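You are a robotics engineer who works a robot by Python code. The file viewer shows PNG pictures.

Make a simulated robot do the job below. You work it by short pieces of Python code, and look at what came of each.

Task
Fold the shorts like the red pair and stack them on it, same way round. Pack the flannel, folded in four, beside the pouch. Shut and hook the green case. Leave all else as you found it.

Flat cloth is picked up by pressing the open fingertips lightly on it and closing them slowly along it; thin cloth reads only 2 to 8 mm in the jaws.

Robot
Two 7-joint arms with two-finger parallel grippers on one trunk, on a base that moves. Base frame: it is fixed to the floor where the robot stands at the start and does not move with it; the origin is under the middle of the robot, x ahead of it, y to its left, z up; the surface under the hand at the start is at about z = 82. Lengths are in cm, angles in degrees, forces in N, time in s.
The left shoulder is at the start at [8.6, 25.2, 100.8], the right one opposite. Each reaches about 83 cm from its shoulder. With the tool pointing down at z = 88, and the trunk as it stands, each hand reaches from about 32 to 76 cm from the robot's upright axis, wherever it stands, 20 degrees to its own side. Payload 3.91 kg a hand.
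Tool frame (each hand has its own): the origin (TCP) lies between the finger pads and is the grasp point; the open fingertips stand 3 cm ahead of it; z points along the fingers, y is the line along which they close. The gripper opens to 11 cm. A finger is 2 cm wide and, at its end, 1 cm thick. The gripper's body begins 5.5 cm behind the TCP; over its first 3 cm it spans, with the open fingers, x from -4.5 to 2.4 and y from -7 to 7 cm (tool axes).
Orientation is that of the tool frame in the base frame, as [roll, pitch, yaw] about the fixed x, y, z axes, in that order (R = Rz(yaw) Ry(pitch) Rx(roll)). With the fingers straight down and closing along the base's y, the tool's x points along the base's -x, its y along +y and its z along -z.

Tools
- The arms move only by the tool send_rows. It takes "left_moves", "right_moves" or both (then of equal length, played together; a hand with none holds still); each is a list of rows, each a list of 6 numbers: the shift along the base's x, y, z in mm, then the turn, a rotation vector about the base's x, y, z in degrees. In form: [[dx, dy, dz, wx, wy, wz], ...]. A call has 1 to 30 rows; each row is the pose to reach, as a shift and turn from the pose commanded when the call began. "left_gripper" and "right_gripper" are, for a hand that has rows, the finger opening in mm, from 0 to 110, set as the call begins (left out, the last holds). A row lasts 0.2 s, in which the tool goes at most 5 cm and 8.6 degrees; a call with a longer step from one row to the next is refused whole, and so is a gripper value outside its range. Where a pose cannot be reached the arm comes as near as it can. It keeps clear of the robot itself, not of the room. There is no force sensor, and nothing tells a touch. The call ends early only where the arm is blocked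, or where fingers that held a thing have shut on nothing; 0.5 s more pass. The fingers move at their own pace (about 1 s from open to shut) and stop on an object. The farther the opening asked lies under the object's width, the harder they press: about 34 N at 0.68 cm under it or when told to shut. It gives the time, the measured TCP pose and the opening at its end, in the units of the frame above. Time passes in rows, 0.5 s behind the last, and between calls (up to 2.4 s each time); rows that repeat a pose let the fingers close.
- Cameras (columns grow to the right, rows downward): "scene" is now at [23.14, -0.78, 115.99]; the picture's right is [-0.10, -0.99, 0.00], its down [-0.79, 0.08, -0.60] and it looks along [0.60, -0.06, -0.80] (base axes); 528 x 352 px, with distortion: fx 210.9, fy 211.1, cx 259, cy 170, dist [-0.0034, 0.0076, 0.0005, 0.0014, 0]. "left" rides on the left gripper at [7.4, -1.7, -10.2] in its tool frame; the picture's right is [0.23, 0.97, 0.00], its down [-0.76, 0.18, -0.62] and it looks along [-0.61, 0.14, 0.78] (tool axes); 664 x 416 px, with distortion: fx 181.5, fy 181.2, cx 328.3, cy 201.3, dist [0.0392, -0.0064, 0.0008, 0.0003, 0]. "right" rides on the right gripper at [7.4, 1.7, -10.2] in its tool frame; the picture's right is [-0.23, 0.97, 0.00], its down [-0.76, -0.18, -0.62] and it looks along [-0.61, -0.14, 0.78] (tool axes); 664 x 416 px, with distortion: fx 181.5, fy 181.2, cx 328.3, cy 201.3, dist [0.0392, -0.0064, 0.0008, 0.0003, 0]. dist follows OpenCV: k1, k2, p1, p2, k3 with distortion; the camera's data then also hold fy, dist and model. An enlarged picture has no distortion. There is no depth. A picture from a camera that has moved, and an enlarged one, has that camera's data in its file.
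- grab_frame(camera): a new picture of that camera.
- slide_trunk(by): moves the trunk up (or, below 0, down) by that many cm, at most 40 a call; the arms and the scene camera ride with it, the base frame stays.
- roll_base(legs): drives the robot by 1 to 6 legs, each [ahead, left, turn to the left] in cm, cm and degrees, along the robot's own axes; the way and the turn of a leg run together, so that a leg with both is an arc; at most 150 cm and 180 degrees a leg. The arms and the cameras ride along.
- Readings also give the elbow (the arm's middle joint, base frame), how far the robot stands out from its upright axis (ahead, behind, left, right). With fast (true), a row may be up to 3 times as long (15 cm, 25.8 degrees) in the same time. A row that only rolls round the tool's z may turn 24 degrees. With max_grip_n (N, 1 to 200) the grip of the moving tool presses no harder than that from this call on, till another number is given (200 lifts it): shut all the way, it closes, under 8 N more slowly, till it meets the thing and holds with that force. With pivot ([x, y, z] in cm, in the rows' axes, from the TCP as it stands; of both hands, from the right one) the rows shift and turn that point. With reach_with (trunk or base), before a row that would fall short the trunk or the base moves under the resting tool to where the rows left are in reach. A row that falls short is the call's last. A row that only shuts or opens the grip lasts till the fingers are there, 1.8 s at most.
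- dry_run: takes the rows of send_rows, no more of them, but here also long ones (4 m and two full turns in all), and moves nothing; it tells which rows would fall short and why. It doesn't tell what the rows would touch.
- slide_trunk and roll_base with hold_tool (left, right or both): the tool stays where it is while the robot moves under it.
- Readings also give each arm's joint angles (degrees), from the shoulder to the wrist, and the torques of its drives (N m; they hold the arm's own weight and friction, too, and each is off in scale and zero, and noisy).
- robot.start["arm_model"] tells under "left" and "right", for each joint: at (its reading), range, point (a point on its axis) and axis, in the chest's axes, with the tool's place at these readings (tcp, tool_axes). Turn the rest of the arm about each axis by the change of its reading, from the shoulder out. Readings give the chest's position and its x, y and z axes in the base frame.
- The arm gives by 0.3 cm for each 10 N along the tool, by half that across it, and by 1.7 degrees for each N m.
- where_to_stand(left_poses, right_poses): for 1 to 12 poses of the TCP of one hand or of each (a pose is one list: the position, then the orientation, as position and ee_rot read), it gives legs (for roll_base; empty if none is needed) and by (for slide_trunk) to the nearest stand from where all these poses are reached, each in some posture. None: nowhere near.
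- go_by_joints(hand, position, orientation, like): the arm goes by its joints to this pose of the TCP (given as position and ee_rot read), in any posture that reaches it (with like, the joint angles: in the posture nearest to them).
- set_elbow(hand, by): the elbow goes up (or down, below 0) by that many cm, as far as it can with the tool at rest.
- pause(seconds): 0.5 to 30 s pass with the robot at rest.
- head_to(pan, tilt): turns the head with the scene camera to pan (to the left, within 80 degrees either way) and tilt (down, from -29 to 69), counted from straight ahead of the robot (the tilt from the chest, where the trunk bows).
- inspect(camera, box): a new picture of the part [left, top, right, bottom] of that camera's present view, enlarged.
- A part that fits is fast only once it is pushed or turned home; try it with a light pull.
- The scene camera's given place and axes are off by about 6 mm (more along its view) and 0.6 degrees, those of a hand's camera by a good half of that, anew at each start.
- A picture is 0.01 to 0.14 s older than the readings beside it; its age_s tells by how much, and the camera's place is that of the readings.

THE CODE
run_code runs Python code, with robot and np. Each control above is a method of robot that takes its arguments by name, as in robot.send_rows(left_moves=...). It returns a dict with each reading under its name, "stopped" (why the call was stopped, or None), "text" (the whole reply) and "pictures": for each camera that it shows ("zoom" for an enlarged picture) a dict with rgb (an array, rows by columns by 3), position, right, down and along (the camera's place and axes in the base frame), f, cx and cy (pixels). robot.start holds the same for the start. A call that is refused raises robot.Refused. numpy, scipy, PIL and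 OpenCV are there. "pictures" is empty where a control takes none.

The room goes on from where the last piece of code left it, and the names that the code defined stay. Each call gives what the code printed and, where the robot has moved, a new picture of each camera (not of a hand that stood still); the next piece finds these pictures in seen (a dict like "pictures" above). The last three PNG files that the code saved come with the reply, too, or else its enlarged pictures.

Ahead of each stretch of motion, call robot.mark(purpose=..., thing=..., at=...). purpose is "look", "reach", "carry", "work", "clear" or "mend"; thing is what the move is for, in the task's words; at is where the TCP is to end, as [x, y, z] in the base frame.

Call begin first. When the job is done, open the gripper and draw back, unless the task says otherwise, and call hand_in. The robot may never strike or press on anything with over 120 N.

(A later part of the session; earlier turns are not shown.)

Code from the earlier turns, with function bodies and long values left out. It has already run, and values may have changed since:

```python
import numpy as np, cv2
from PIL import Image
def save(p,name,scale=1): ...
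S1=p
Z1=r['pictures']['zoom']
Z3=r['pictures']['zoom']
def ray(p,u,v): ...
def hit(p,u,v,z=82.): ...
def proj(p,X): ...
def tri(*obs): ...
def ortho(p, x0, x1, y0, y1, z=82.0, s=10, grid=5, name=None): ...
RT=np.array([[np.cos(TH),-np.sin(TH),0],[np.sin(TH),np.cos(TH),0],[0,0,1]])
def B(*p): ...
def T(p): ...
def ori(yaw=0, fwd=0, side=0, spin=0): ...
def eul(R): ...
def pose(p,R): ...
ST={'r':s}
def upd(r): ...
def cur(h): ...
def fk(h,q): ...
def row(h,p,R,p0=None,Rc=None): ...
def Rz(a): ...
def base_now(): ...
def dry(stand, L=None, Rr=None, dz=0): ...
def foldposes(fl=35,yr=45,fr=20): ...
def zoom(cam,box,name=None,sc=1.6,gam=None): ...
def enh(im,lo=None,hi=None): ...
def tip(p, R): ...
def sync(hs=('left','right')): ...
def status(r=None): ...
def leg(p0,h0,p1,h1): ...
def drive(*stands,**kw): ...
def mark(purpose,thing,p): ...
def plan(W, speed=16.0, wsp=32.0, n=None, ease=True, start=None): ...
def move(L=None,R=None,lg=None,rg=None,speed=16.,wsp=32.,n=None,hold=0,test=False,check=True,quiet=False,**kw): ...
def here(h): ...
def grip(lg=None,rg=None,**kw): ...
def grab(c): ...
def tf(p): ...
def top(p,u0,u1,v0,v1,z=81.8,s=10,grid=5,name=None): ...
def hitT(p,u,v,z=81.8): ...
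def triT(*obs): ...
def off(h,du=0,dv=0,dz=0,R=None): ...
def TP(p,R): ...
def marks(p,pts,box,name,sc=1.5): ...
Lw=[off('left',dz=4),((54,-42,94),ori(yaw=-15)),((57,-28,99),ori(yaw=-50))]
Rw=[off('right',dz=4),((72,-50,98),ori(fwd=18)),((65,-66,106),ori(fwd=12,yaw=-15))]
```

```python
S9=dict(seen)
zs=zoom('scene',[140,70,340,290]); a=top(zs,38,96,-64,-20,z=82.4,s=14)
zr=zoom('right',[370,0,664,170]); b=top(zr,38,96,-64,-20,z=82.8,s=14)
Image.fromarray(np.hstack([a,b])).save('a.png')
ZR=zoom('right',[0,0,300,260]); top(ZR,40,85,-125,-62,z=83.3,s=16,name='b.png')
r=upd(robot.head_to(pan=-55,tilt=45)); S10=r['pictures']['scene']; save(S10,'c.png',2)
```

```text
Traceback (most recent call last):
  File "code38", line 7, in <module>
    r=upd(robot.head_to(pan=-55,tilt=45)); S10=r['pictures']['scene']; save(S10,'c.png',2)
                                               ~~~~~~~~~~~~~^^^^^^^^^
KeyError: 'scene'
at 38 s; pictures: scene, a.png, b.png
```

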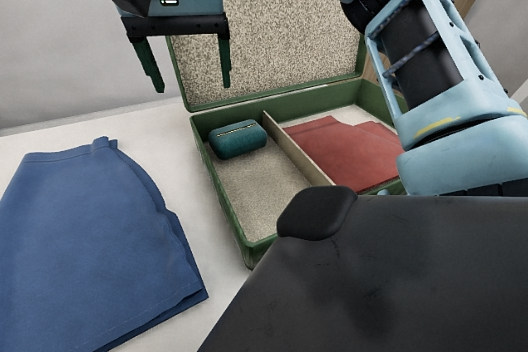

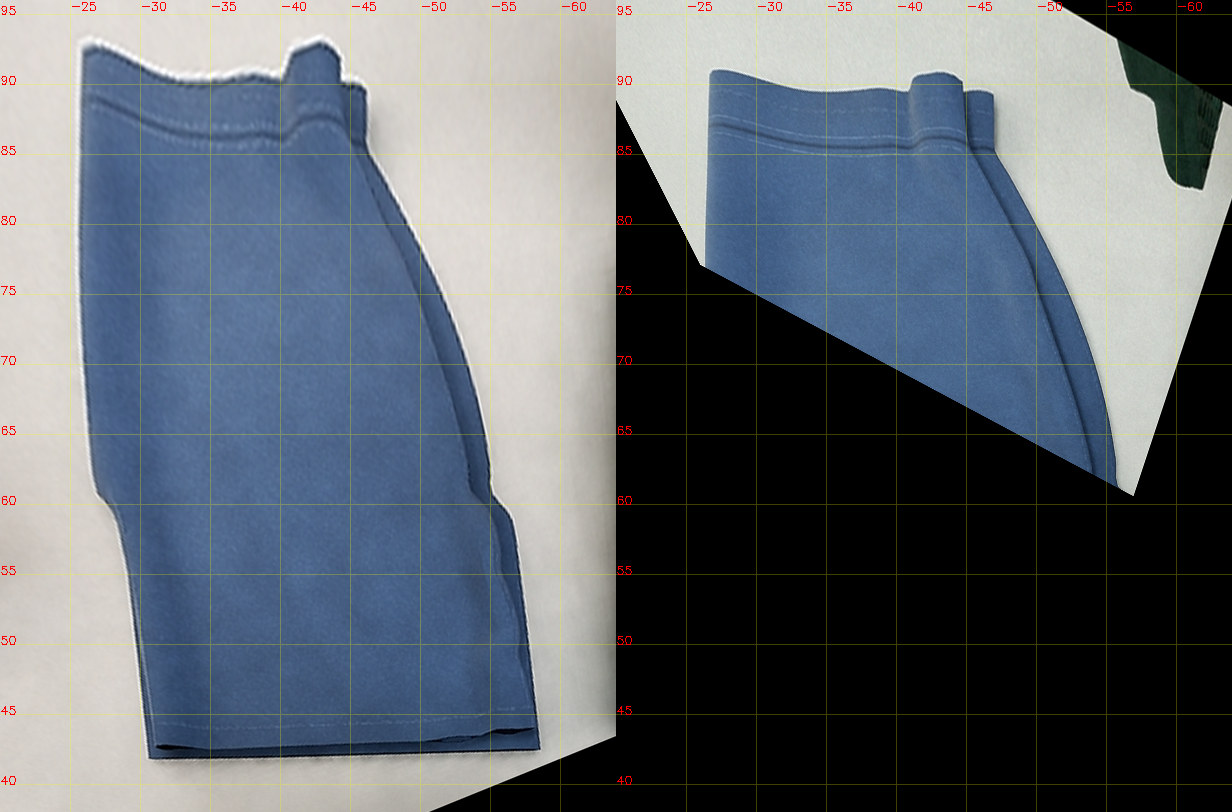

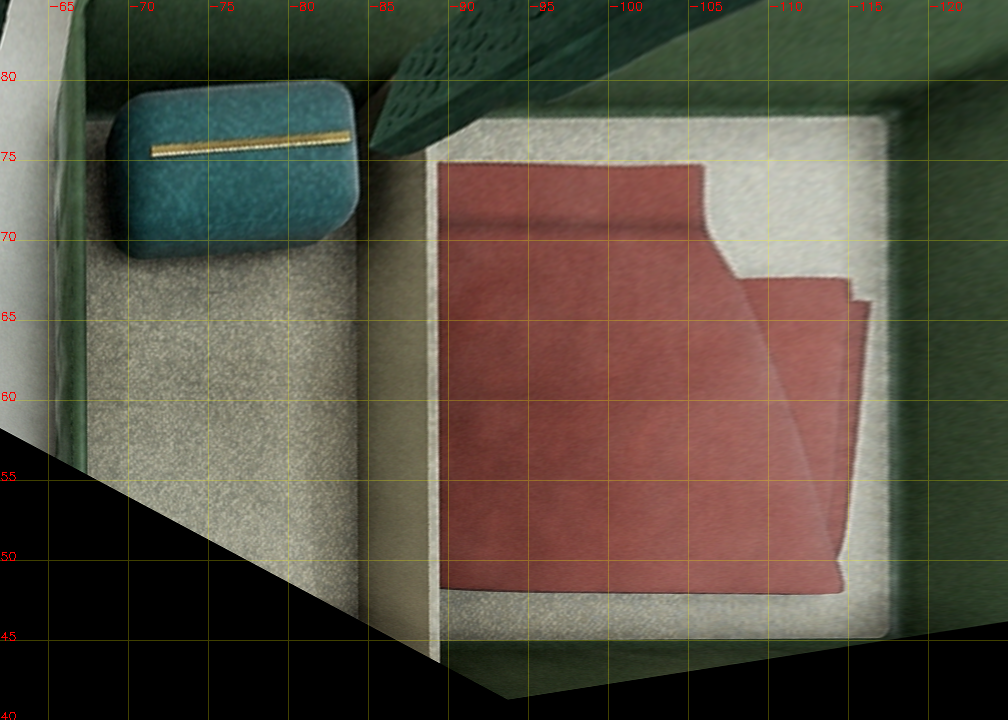

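```python
S10=grab('scene')
ZS=zoom('scene',[170,40,420,280],'a.png',2); save(ZR,'b.png',1.6)
print(ZS['rgb'].shape,ZR['rgb'].shape)
ZL=zoom('left',[0,170,200,350],'c.png',1.6)
```

```text
(354, 528, 3) (415, 664, 3)
at 38 s; pictures: a.png, b.png, c.png
```

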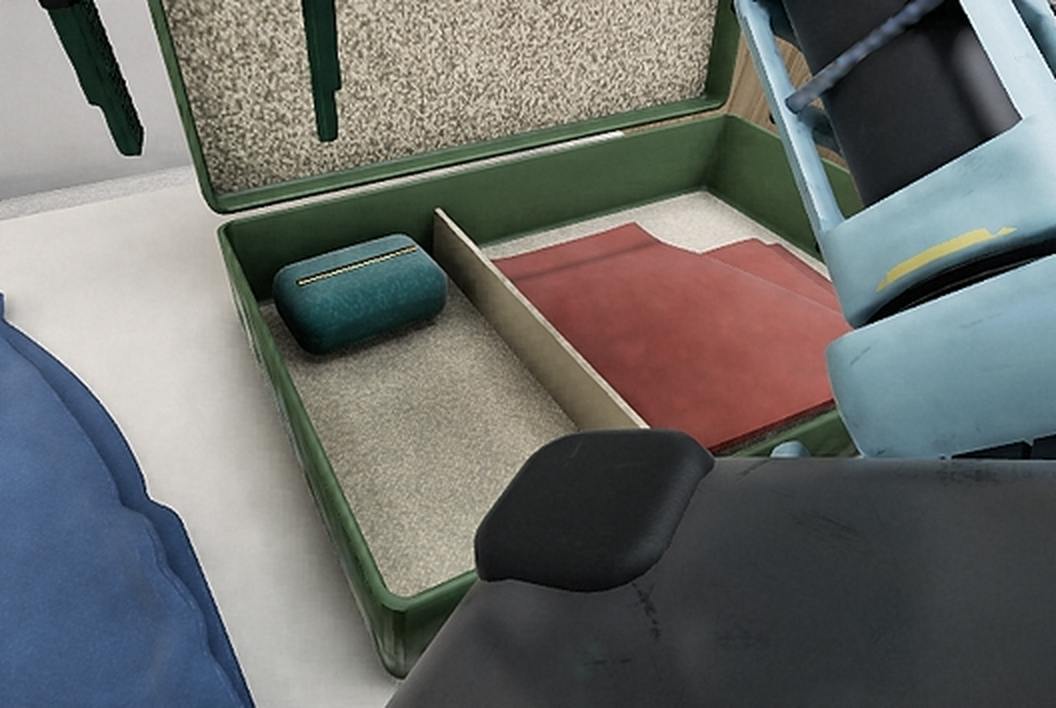

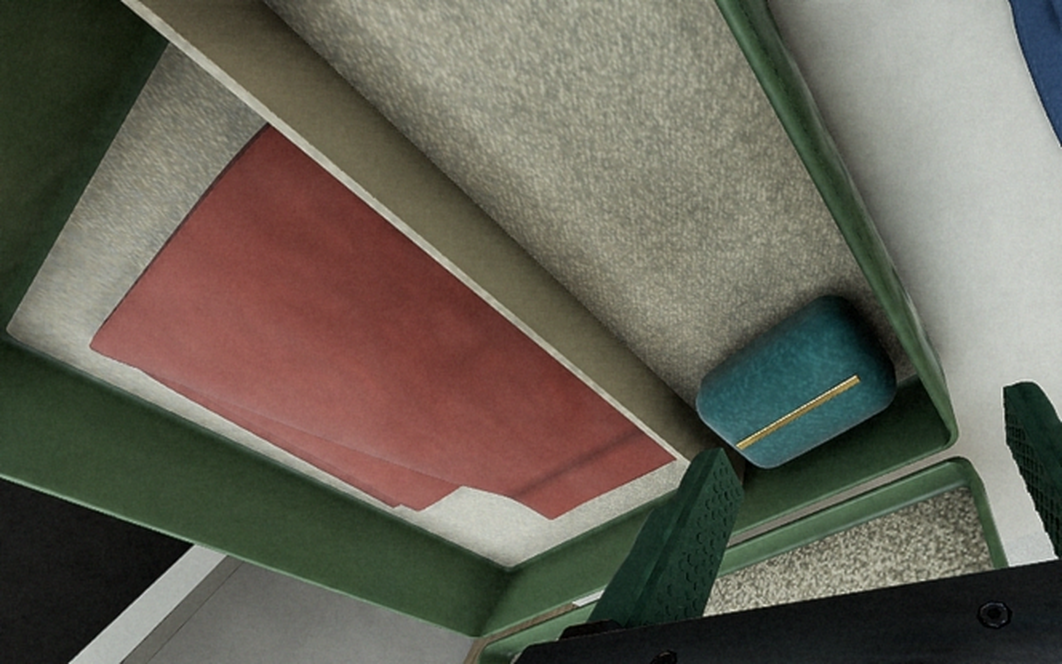

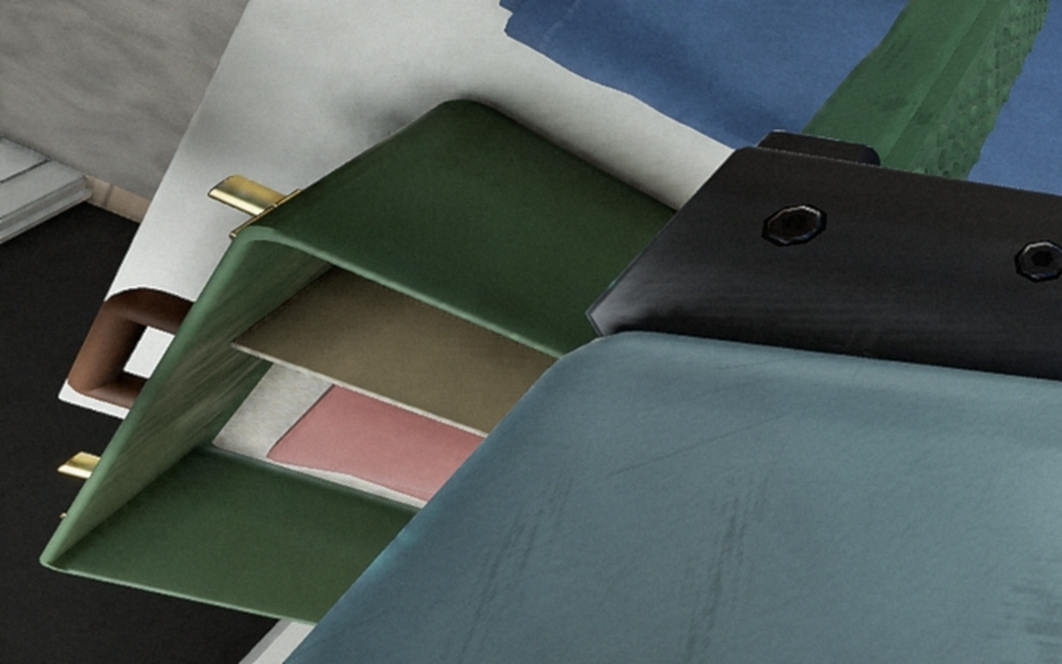

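```python
def o(p,x,y,sc): return (p,(x+.5)/sc-.5,(y+.5)/sc-.5)
print('floor BR',triT(o(ZS,706,191,2),o(ZR,508,568,1.6)))
print('floor FR',triT(o(ZL,213,446,1.6),o(ZR,7,331,1.6)))
print('rim BR',triT(o(ZS,730,115,2),o(ZR,476,638,1.6)))
print('rim BL',triT(o(ZS,221,226,2),o(ZR,955,445,1.6)))
print('rim FL',triT(o(ZS,398,604,2),o(ZL,250,230,1.6),o(Z1,640,484,2)))
print('red waist',triT(o(ZS,637,223,2),o(ZR,554,519,1.6),o(Z3,912,500,1.6)))
print('red hem',triT(o(ZS,756,238,2),o(ZR,419,510,1.6)))
print('red fold',triT(o(ZL,267,457,1.6),o(ZR,89,346,1.6),o(Z3,92,241,1.6)))
print('div back',triT(o(ZS,439,209,2),o(Z1,168,240,2)))
print('div front',triT(o(ZL,232,345,1.6),o(Z3,297,99,1.6)))
print('zip',triT(o(ZS,298,283,2),o(ZR,857,379,1.6)),triT(o(ZS,415,249,2),o(ZR,738,446,1.6)))
print('lid BL',triT(o(ZS,217,210,2),o(ZR,967,459,1.6)))
def hitP(p,u,v,ax,val):
    oo,d=ray(tf(p),u,v); return np.round(oo+d*(val-oo[ax])/d[ax],2)
print('lid edge',hitP(*o(ZS,153,0,2),1,-65.6),hitP(*o(ZS,205,195,2),1,-65.6),hitP(S1,178,23,1,-65.6),hitP(S1,197,93,1,-65.6))
print('div floor',hitT(*o(ZR,480,200,1.6),82.7),hitT(*o(ZS,520,355,2),82.7),'rim FR',hitT(*o(ZL,42,565,1.6),91))
Ry=ori(yaw=-90)
move(L=[((62,-31,92),Ry),((62,-31,85.5),Ry),((62,-31,100),Ry),((62,-33,122),ori(spin=-90,fwd=25))],R=[((62,-51,96),Ry),((62,-51,85.5),Ry),((62,-51,100),Ry),((62,-53,122),ori(spin=-90,fwd=25))],test=True)
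```

```text
floor BR (array([  78.41, -119.36,   82.22]), [0.04, 0.04])
floor FR (array([  45.57, -114.68,   84.76]), [0.16, 0.16])
rim BR (array([  78.87, -119.58,   90.63]), [0.02, 0.02])
rim BL (array([ 78.75, -65.93,  90.84]), [0.14, 0.14])
rim FL (array([ 43.73, -66.12,  90.97]), [0.11, 0.33, 0.32])
red waist (array([  75.53, -106.87,   82.62]), [0.15, 0.3, 0.35])
red hem (array([  67.72, -115.73,   82.85]), [0.07, 0.07])
red fold (array([  48.3 , -111.91,   84.73]), [0.57, 0.1, 0.66])
div back (array([ 78.7 , -85.2 ,  87.84]), [0.07, 0.07])
div front (array([ 44.72, -80.54,  89.71]), [0.39, 0.39])
zip (array([ 72.68, -70.02,  88.  ]), [0.1, 0.1]) (array([ 73.38, -80.45,  87.92]), [0.09, 0.09])
lid BL (array([ 79.48, -65.76,  91.81]), [0.11, 0.11])
lid edge [ 83.9  -65.6  105.55] [ 84.2  -65.6   90.91] [ 86.84 -65.6  113.73] [ 83.75 -65.6   91.94]
div floor [ 55.03 -84.44  82.7 ] [ 62.78 -84.98  82.7 ] rim FR [  43.75 -124.49   91.  ]
30 rows: right hand would fall short: row 30 (row 30: joint 1, 6 at its end (1 is at the shoulder); short by 1.5 cm and 2.0 degrees; the last pose is in reach with the trunk moved by 5.0 cm; with reach_with the robot looks for a place from which the rows are in reach)
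at 38 s; pictures: scene
```

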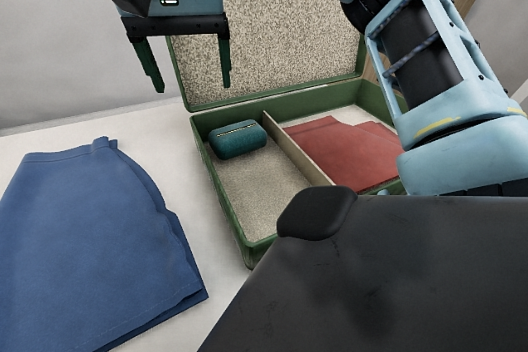

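```python
Ry=ori(yaw=-90)
mark('reach','shorts',(62.3,-50.3,85.5))
move(L=[((60.5,-30,94),ori(yaw=-80)),((62,-31,89),Ry),((62,-31,85.5),Ry)],R=[((63,-53,96),ori(yaw=-70,fwd=2)),((62.3,-50.3,89),Ry),((62.3,-50.3,85.5),Ry)],lg=90,rg=90,speed=[20,14,5],wsp=40)
r=upd(robot.head_to(pan=-15,tilt=45))
```

```text
t=41.0 stop=None base(u,v,h)=[ 10.7  -66.04] 30.3
 left tcp [ 62.01 -31.02  85.73] err [ 0.01 -0.02  0.23] aerr 0.2 open 9.01 q [127, 9, -87, 64, 91, -93, -65] tq [17.49, 0.22, 6.71, 0.79, 0.02, 0.05, -0.22] elbow [ 33. -21. 103.]
 right tcp [ 62.3  -50.29  85.59] err [-0.    0.01  0.09] aerr 0.3 open 9.05 q [143, 29, -108, 99, -75, 78, 6] tq [14.57, -3.44, 7.07, -1.33, -0.26, -0.11, 0.32] elbow [ 63. -81. 110.]
  ["left joints allow a turn about the tool's z of: [100.0, -240.0]", "right joints allow a turn about the tool's z of: [180.0, -180.0]"]
at 42 s; pictures: scene, right, left
```

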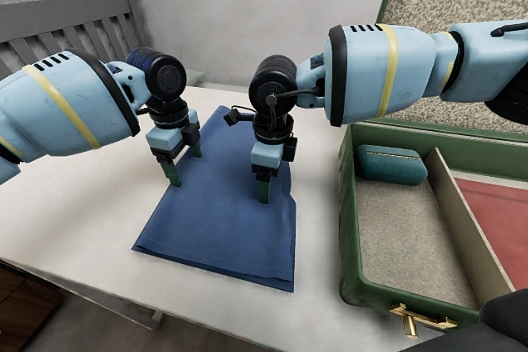

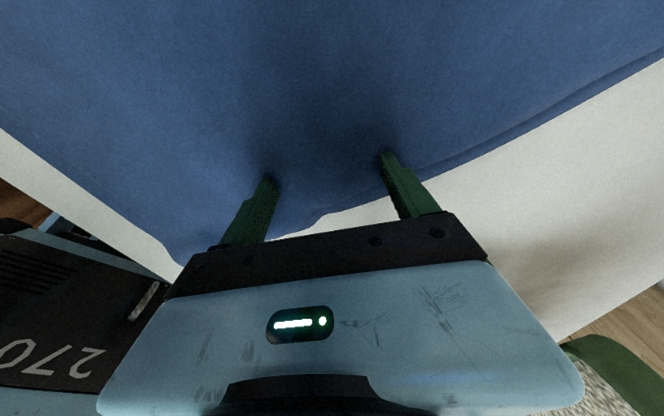

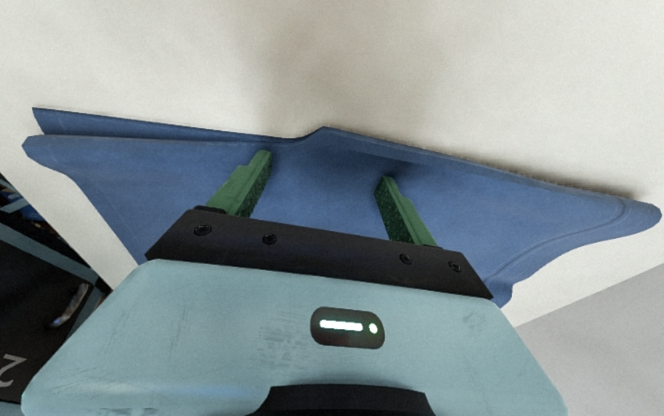

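```python
mark('work','shorts',(62.3,-50.3,85.25))
move(L=[off('left',dz=-.12)],R=[off('right',dz=-.27)],n=1,quiet=True)
move(L=[off('left')],R=[off('right')],lg=0,rg=0,n=1,hold=6,max_grip_n=34)
zoom('left',[230,70,430,240],'a.png',1.3);zoom('right',[230,90,430,260],'b.png',1.3);zoom('scene',[120,90,330,300],'c.png',2);
```

```text
t=49.2 stop=None base(u,v,h)=[ 10.7  -66.04] 30.3
 left tcp [ 61.99 -31.03  85.79] err [-0.01 -0.03  0.41] aerr 0.3 open 0.82 q [127, 9, -87, 64, 90, -93, -65] tq [16.07, 0.65, 5.02, 0.32, -0.15, -0.37, -0.14] elbow [ 33. -21. 103.]
 right tcp [ 62.26 -50.27  85.65] err [-0.04  0.03  0.42] aerr 0.2 open 0.86 q [143, 29, -108, 99, -75, 78, 6] tq [12.94, -2.94, 5.3, -0.33, -0.13, 0.29, 0.38] elbow [ 63. -81. 110.]
  ["left joints allow a turn about the tool's z of: [100.0, -230.0]", "right joints allow a turn about the tool's z of: [180.0, -180.0]"]
at 49 s; pictures: scene, right, left, a.png, b.png, c.png
```

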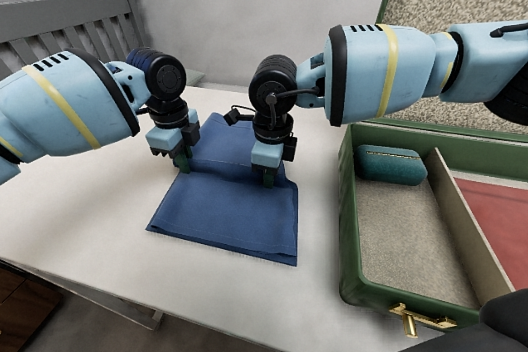

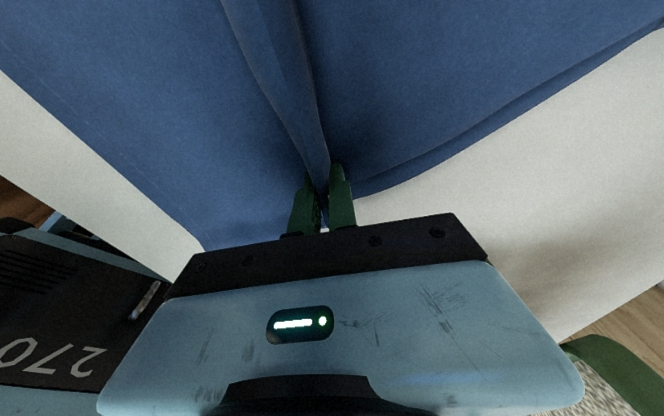

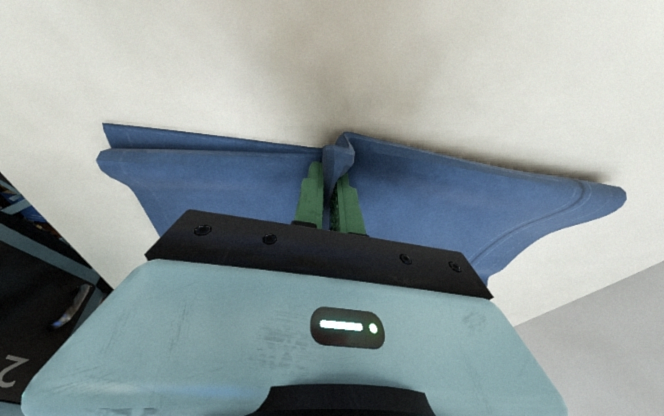

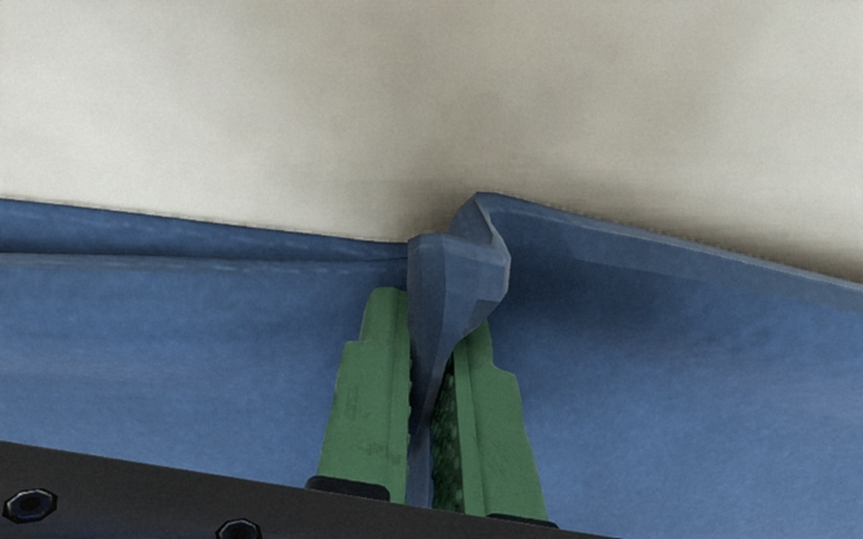

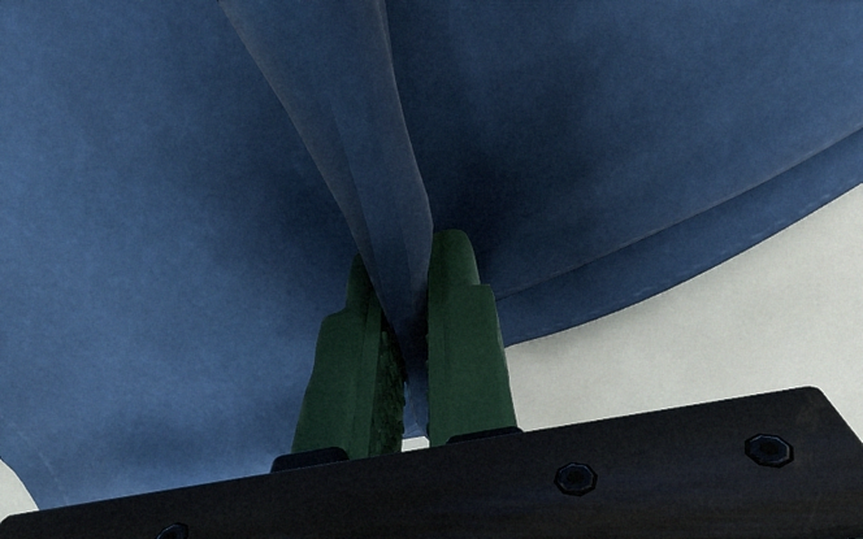

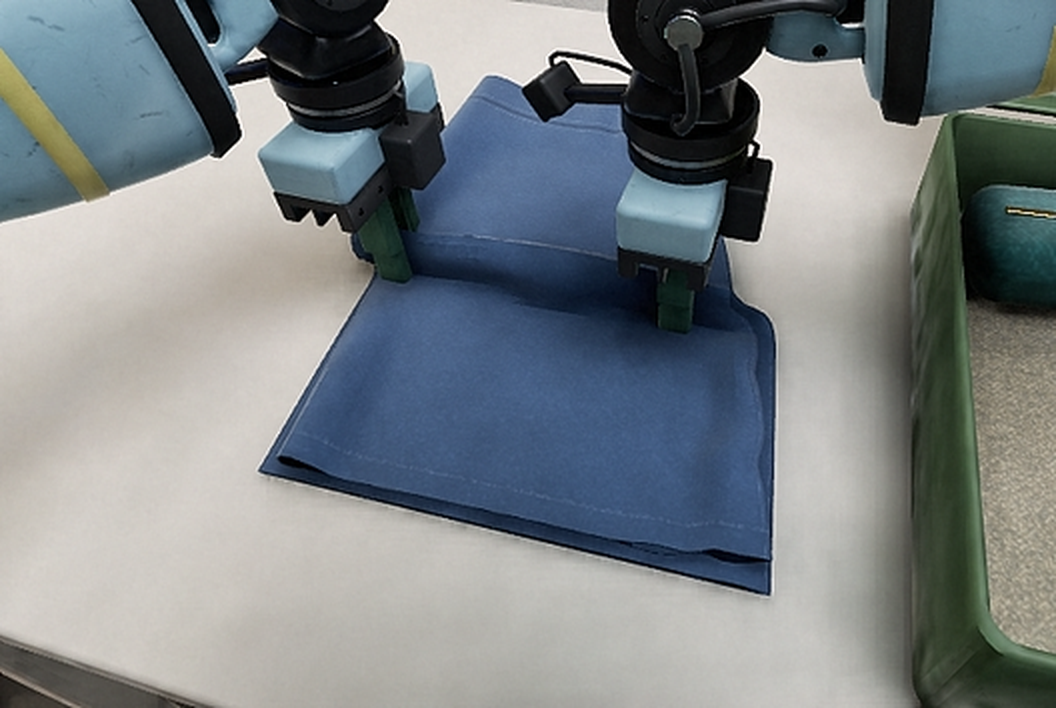

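```python
mark('carry','shorts',(62.3,-50.3,97))
move(L=[((62,-31,97),Ry)],R=[((62.3,-50.3,97),Ry)],speed=10)
zoom('scene',[120,60,340,300],'c.png',2);
```

```text
t=51.2 stop=None base(u,v,h)=[ 10.7  -66.04] 30.3
 left tcp [ 61.98 -31.02  97.01] err [-0.02 -0.02  0.01] aerr 0.1 open 0.78 q [137, 6, -83, 56, 95, -103, -68] tq [21.17, 0.64, 7.27, -0.38, -0.11, -0.12, -0.16] elbow [ 33. -23. 109.]
 right tcp [ 62.33 -50.32  97.04] err [ 0.03 -0.02  0.04] aerr 0.4 open 0.82 q [152, 28, -102, 93, -66, 90, 2] tq [16.16, -3.45, 7.77, -2.12, -0.16, 0.08, 0.34] elbow [ 61. -81. 115.]
  ["left joints allow a turn about the tool's z of: [100.0, -240.0]", "right joints allow a turn about the tool's z of: [180.0, -180.0]"]
at 51 s; pictures: scene, right, left, c.png
```

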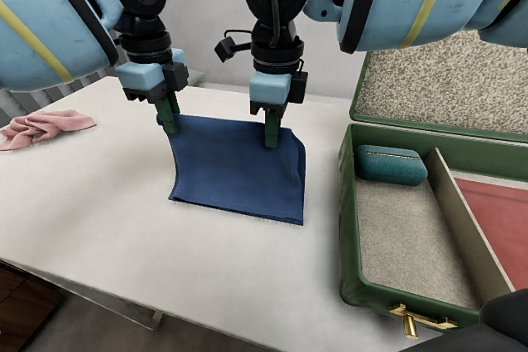

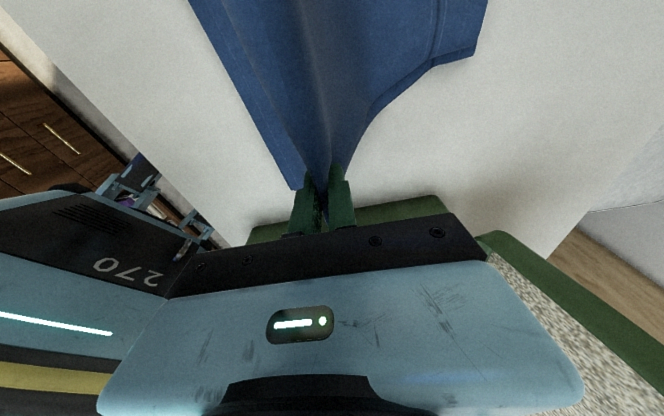

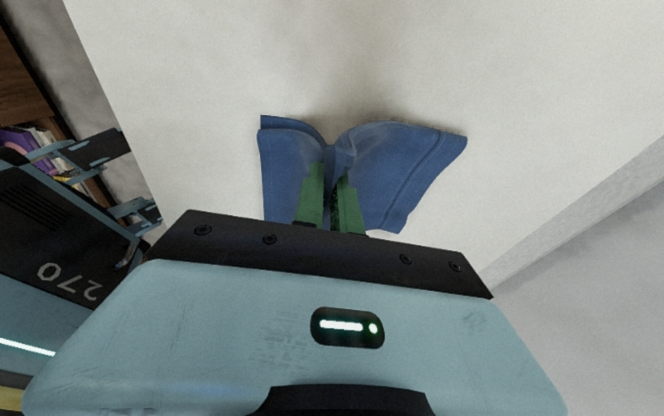

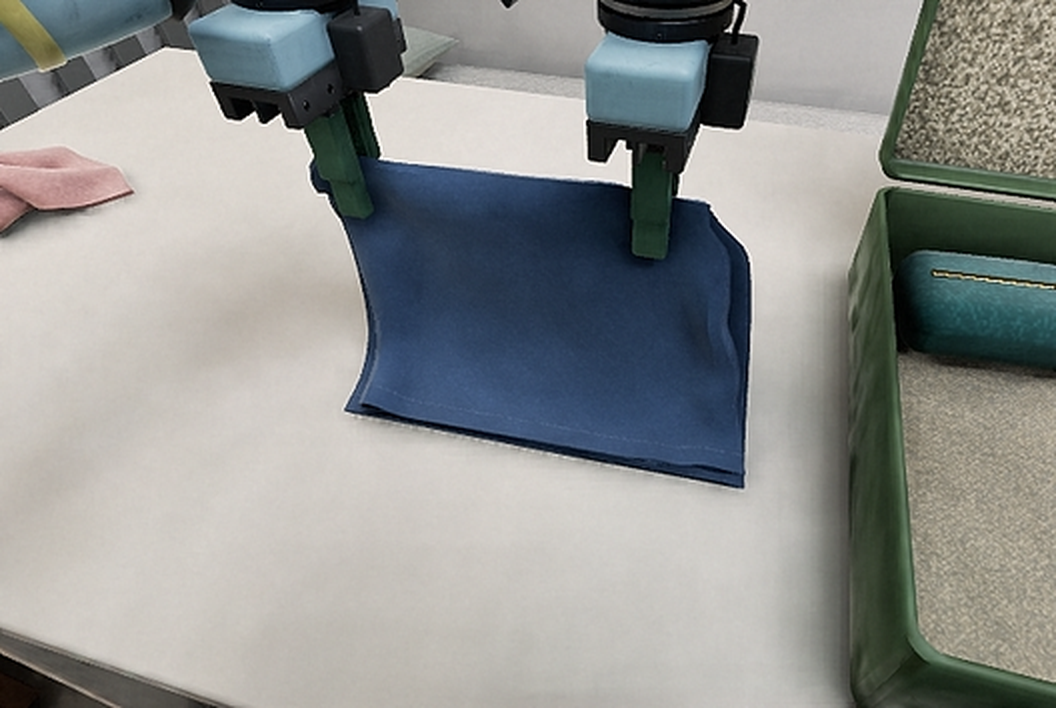

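```python
S11=dict(seen)
a=top(S11['right'],-120,80,-260,0,z=0,s=2.5,grid=20); b=top(S11['left'],-120,80,-260,0,z=0,s=2.5,grid=20)
Image.fromarray(np.hstack([a,b])).save('a.png')
a=top(S1,-120,80,-260,0,z=0,s=2.5,grid=20); b=top(S9['left'],-120,80,-260,0,z=0,s=2.5,grid=20)
Image.fromarray(np.hstack([a,b])).save('b.png')
zoom('left',[0,80,160,330],'c.png',1.6)
for uu in (66,72,78):
    r=robot.where_to_stand(left_poses=[pose((uu,-85,88),ori())],right_poses=[pose((uu,-115,88),ori())]); print(uu,r['legs'],r['by'])
    if r['legs']:
        x,y,h=ST['r']['robot x, y, heading']; p=np.array([x,y,0.])
        for a_,l_,t_ in r['legs']: p=p+Rz(h)@np.array([a_,l_,0]); h+=t_
        print('   ->',T(p),h-7.6)
print(ST['r']['stands out'])
```

```text
66 [[0.0, -15.0, 0.0], [0.0, 0.0, -30.0]] 10.0
   -> [ 18.27 -78.99   0.  ] 0.29999999999999893
72 [[0.0, -15.0, 0.0], [0.0, 0.0, -30.0]] 10.0
   -> [ 18.27 -78.99   0.  ] 0.29999999999999893
78 [[15.0, -97.5, 0.0], [0.0, 0.0, 15.0]] 20.0
   -> [  72.84 -142.65    0.  ] 45.3
[68.0, 32.0, 33.0, 46.0]
at 51 s; pictures: scene, a.png, b.png, c.png
```

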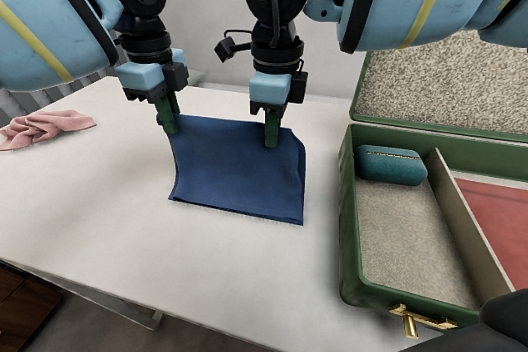

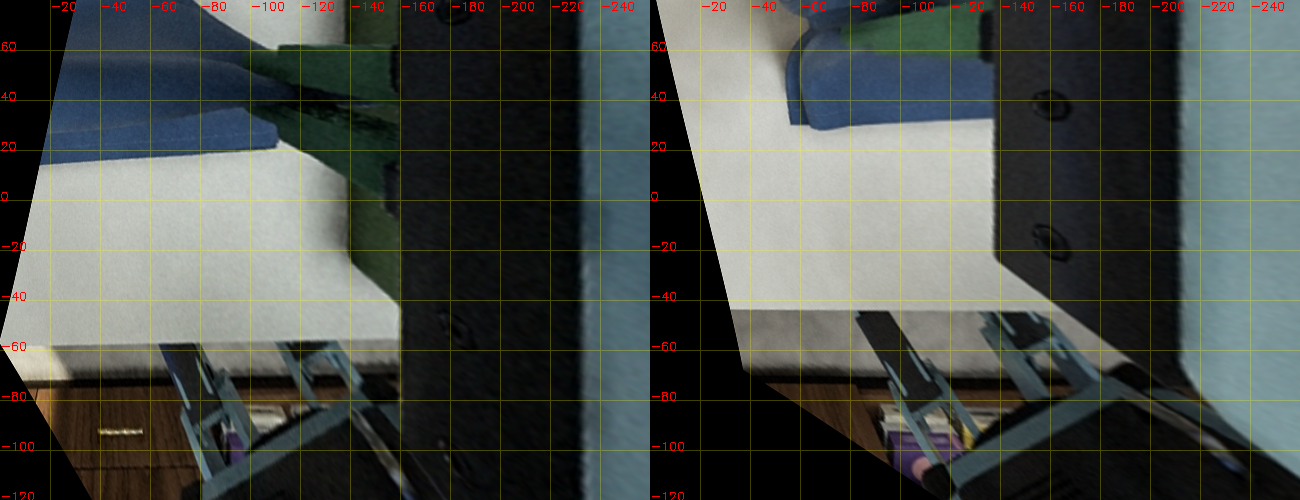

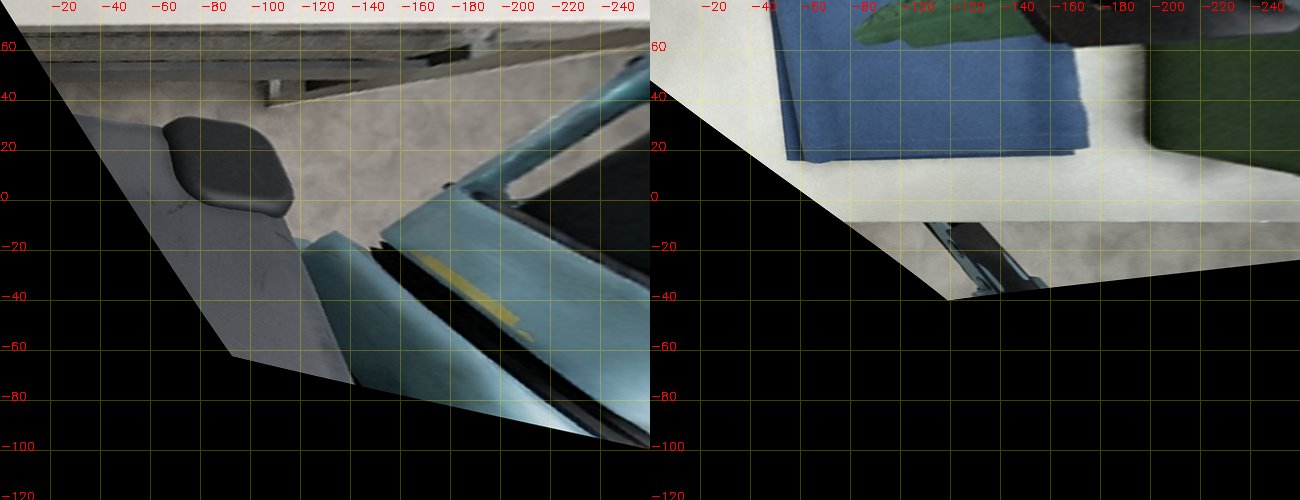

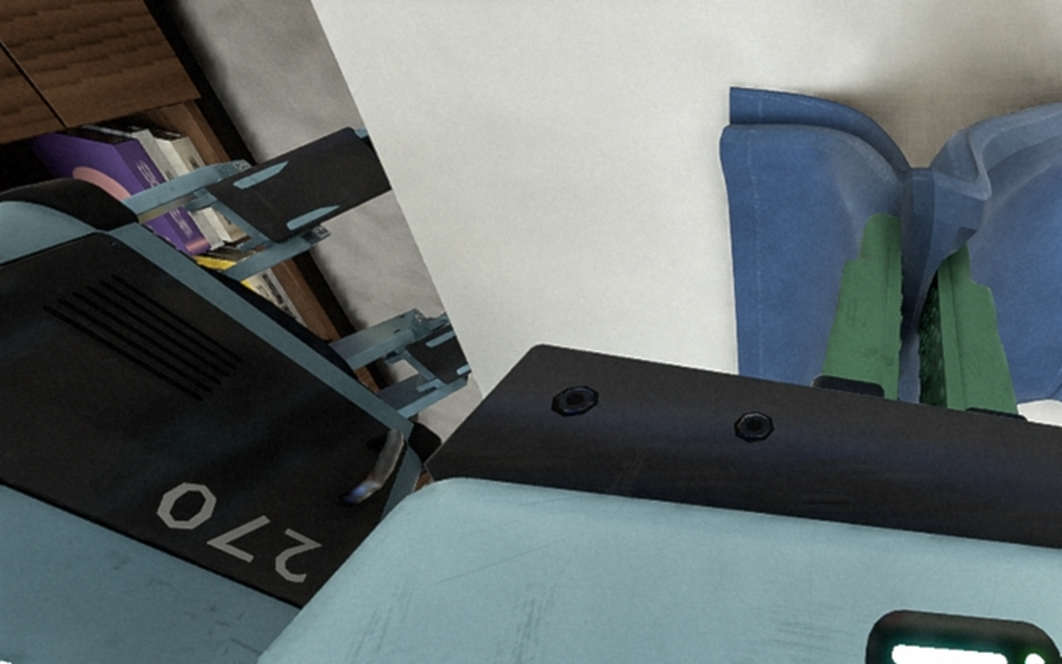

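```python
def Rt(f,yaw=0): return ori(spin=-90,fwd=f,yaw=yaw)
def pair(u,z,f,vl=-90.7,d=19.3): return TP((u,vl,z),Rt(f)),TP((u,vl-d,z),Rt(f))
def rel(stand_from,stand_to,pr):
    p,R=pr; M=Rz(stand_to[2]-stand_from[2])
    q=M@(np.array(p)-[stand_from[0],stand_from[1],0])+[stand_to[0],stand_to[1],0]
    return q,M@R
def stand():
    x,y,h=ST['r']['robot x, y, heading']; t=RT.T@np.array([x,y,0]); return (t[0],t[1],h-7.6)
for SC in((9,-89,0),(9,-92,0),(9,-89,-8)):
    path=[pair(66,117,35),pair(76,109,38),pair(69,100,30),pair(60,93,22),pair(51.5,85.5,15)]
    print(SC,dry(SC,L=[a for a,b in path],Rr=[b for a,b in path])[:420])
```

```text
(9, -89, 0) every row is in reach
(9, -92, 0) left hand would fall short: row 1 (row 1: the arm would meet the robot's body; short by 1.0 cm and 2.0 degrees; another posture of the arm reaches the last pose; with reach_with the robot looks for a place from which the rows are in reach)
(9, -89, -8) left hand would fall short: row 1 (row 1: the arm would meet the robot's body; short by 1.5 cm and 3.0 degrees; another posture of the arm reaches the last pose; with reach_with the robot looks for a place from which the rows are in reach)
at 51 s; pictures: scene
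```

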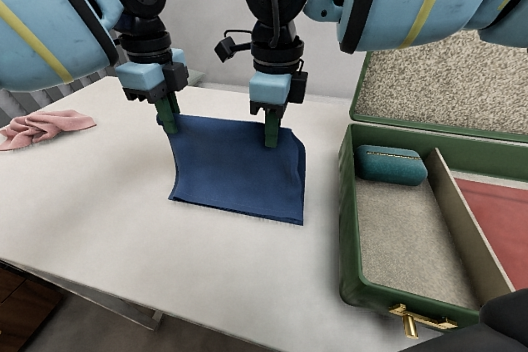

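```python
SC=(9,-89,0); now=stand()
cl,cr=[rel(SC,now,x) for x in pair(68.5,117.5,36)]
ml,mr=TP((62.5,-32,107),Rt(15,yaw=8)),TP((65.3,-51.1,107),Rt(15,yaw=8))
print(cl[0],cr[0])
mark('carry','shorts',cr[0])
move(L=[((62,-31,103),Rt(4)),ml,cl],R=[((62.3,-50.3,103),Rt(4)),mr,cr],speed=14,wsp=25)
```

```text
[ 61.40766802 -38.37332229 119.92705098] [ 71.14505116 -55.03685642 119.92705098]
t=55.1 stop=None base(u,v,h)=[ 10.7  -66.04] 30.3
 left tcp [ 61.39 -38.38 119.91] err [-0.01 -0.   -0.02] aerr 0.0 open 0.74 q [155, 0, -70, 63, 75, -105, -30] tq [16.63, 4.47, 6.5, -1.41, -0.83, 0.13, -0.18] elbow [ 31. -28. 119.]
 right tcp [ 71.11 -55.07 119.97] err [-0.03 -0.03  0.04] aerr 0.3 open 0.82 q [162, 35, -82, 85, -89, 97, -40] tq [13.9, -4.32, 6.64, -1.64, -0.87, -0.3, 0.43] elbow [ 59. -87. 119.]
  ["left joints allow a turn about the tool's z of: [0.0, -200.0]", "right joints allow a turn about the tool's z of: [210.0, -130.0]"]
at 55 s; pictures: scene, right, left
```

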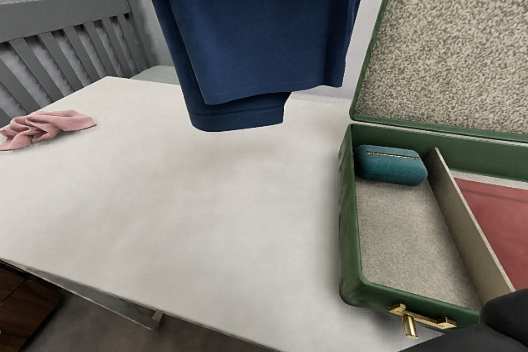

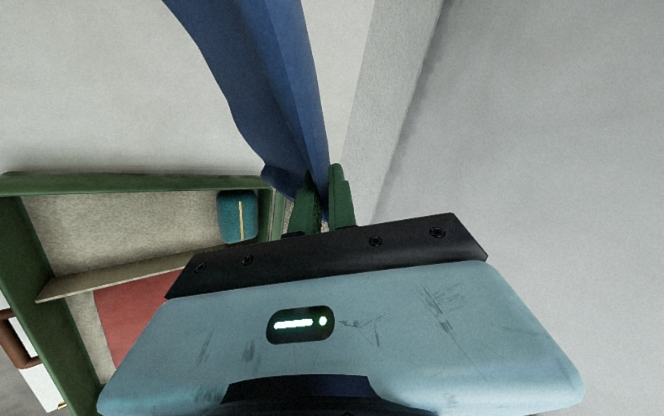

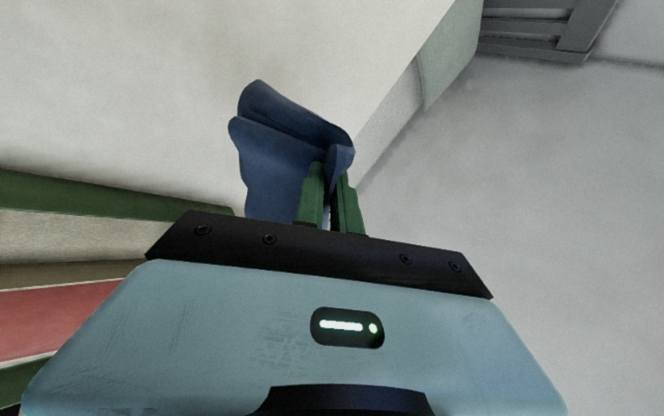

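```python
S12=dict(seen)
za=zoom('scene',[150,0,370,150],'a.png',2); zb=zoom('left',[200,60,400,230],'b.png',1.6)
print('waistL',triT((S12['scene'],194,127),(S12['left'],257,80)))
print('hemL',triT((S12['scene'],205,104),(S12['left'],231,122)))
print('hemR',triT((S12['scene'],342,87),(S12['right'],261,174)))
```

```text
waistL (array([ 64.2 , -34.13,  93.64]), [0.39, 0.39])
hemL (array([ 60.58, -40.07, 101.51]), [0.67, 0.67])
hemR (array([ 72.74, -60.02, 100.89]), [0.87, 0.87])
at 58 s; pictures: a.png, b.png
```

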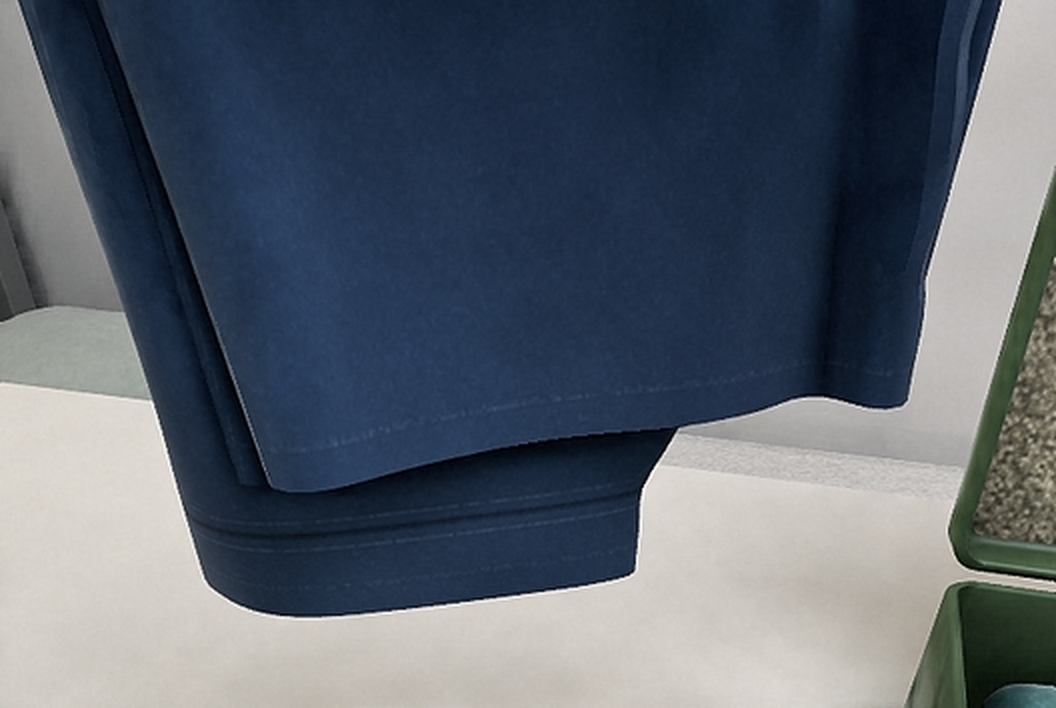

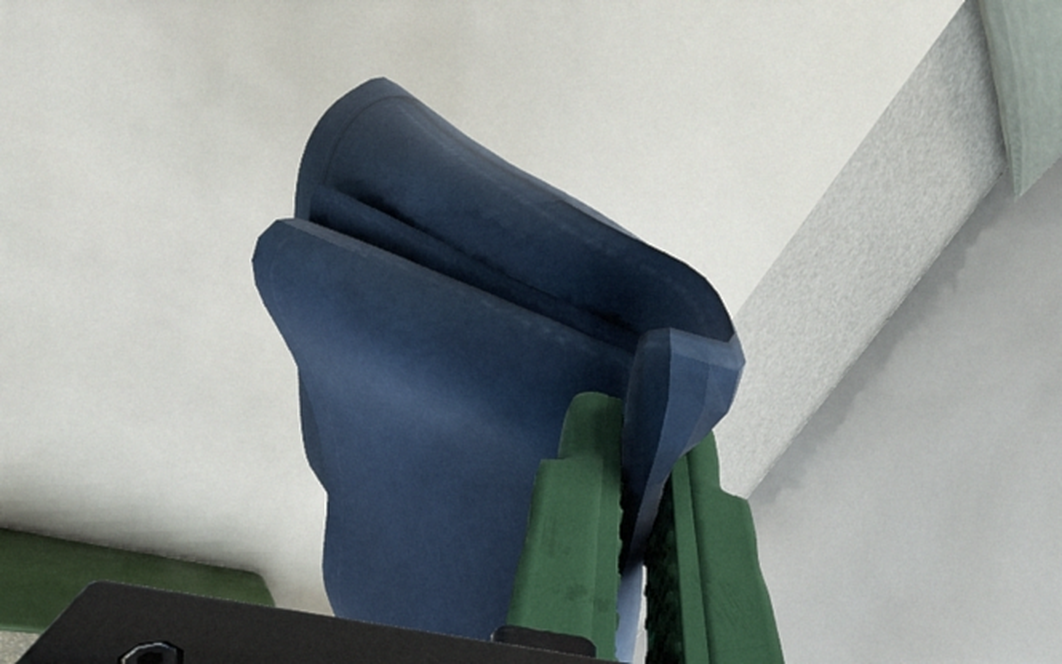

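```python
mark('carry','shorts',pair(68.5,117.5,36)[1][0])
drive((9,-89,0))
r=upd(robot.head_to(pan=-15,tilt=40))
```

```text
t=61.2 stop=None base(u,v,h)=[  8.95 -88.9 ] -0.9
 left tcp [ 66.71 -91.55 119.9 ] err [0. 0. 0.] aerr 0.0 open 0.74 q [151, -1, -61, 63, 66, -110, -31] tq [16.79, 3.23, 6.58, 0.23, -0.72, 0.35, -0.27] elbow [ 47. -68. 117.]
 right tcp [  66.41 -110.82  119.91] err [0. 0. 0.] aerr 0.0 open 0.82 q [162, 35, -82, 85, -89, 97, -40] tq [15.0, -4.6, 6.74, -1.9, -0.88, -0.21, 0.47] elbow [  40. -132.  119.]
at 62 s; pictures: scene, right, left
```

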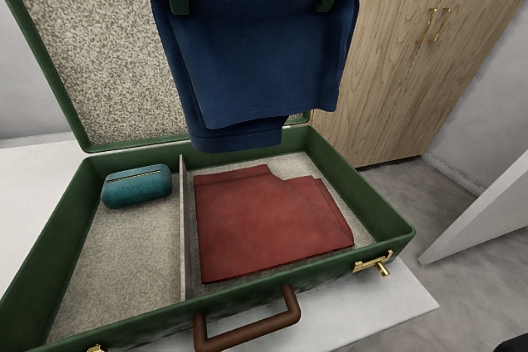

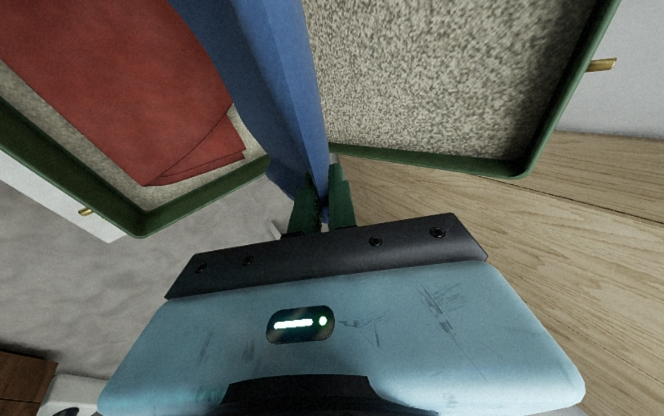

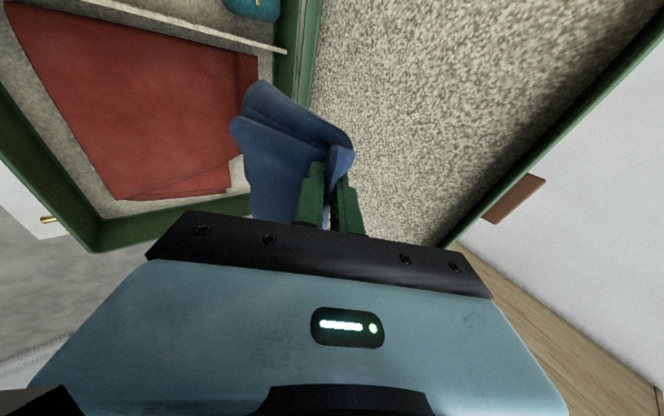

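```python
S13=dict(seen)
zs=zoom('scene',[130,100,420,330],'c.png',2); ZS13=zs
a=top(zs,40,84,-125,-78,z=83.3,s=14); b=top(S13['left'],40,84,-125,-78,z=83.3,s=14)
Image.fromarray(np.hstack([a,b])).save('a.png')
ZL13=zoom('left',[190,30,370,230],'b.png',1.6)
ZTAB=zoom('left',[420,120,620,260]); ZPIN=zoom('right',[480,0,664,190]); ZHR=zoom('scene',[335,230,415,295])
for n_,(px,py) in dict(waistL=(204,150),waistR=(280,146),hemL=(209,125),hemR=(333,110)).items(): print(n_,hitP(S13['scene'],px,py,0,70.5),hitP(S13['scene'],px,py,0,68))
print('waistL',triT((S13['scene'],194,147),(S13['left'],257,80)))
print('divider',hitT(S13['scene'],181,155,88.3),hitT(S13['scene'],184,300,88.3),hitT(S13['left'],285,50,88.3),hitT(S13['left'],90,3,88.3))
print('rim',triT((S13['scene'],414,232),(S13['left'],92,252),(S13['right'],138,237)))
```

```text
waistL [ 70.5  -90.91  93.65] [ 68.   -90.98  95.3 ]
waistR [  70.5  -107.73   91.57] [  68.   -106.68   93.35]
hemL [ 70.5  -92.75  99.09] [ 68.   -92.69 100.37]
hemR [  70.5  -119.57   98.79] [  68.   -117.73  100.09]
waistL (array([ 70.89, -89.39,  94.6 ]), [0.32, 0.32])
divider [ 78.04 -85.13  88.3 ] [ 45.1  -85.42  88.3 ] [ 78.26 -85.66  88.3 ] [ 55.85 -86.18  88.3 ]
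rim (array([  44.12, -119.55,   90.93]), [0.21, 0.46, 0.35])
at 65 s; pictures: c.png, a.png, b.png
```

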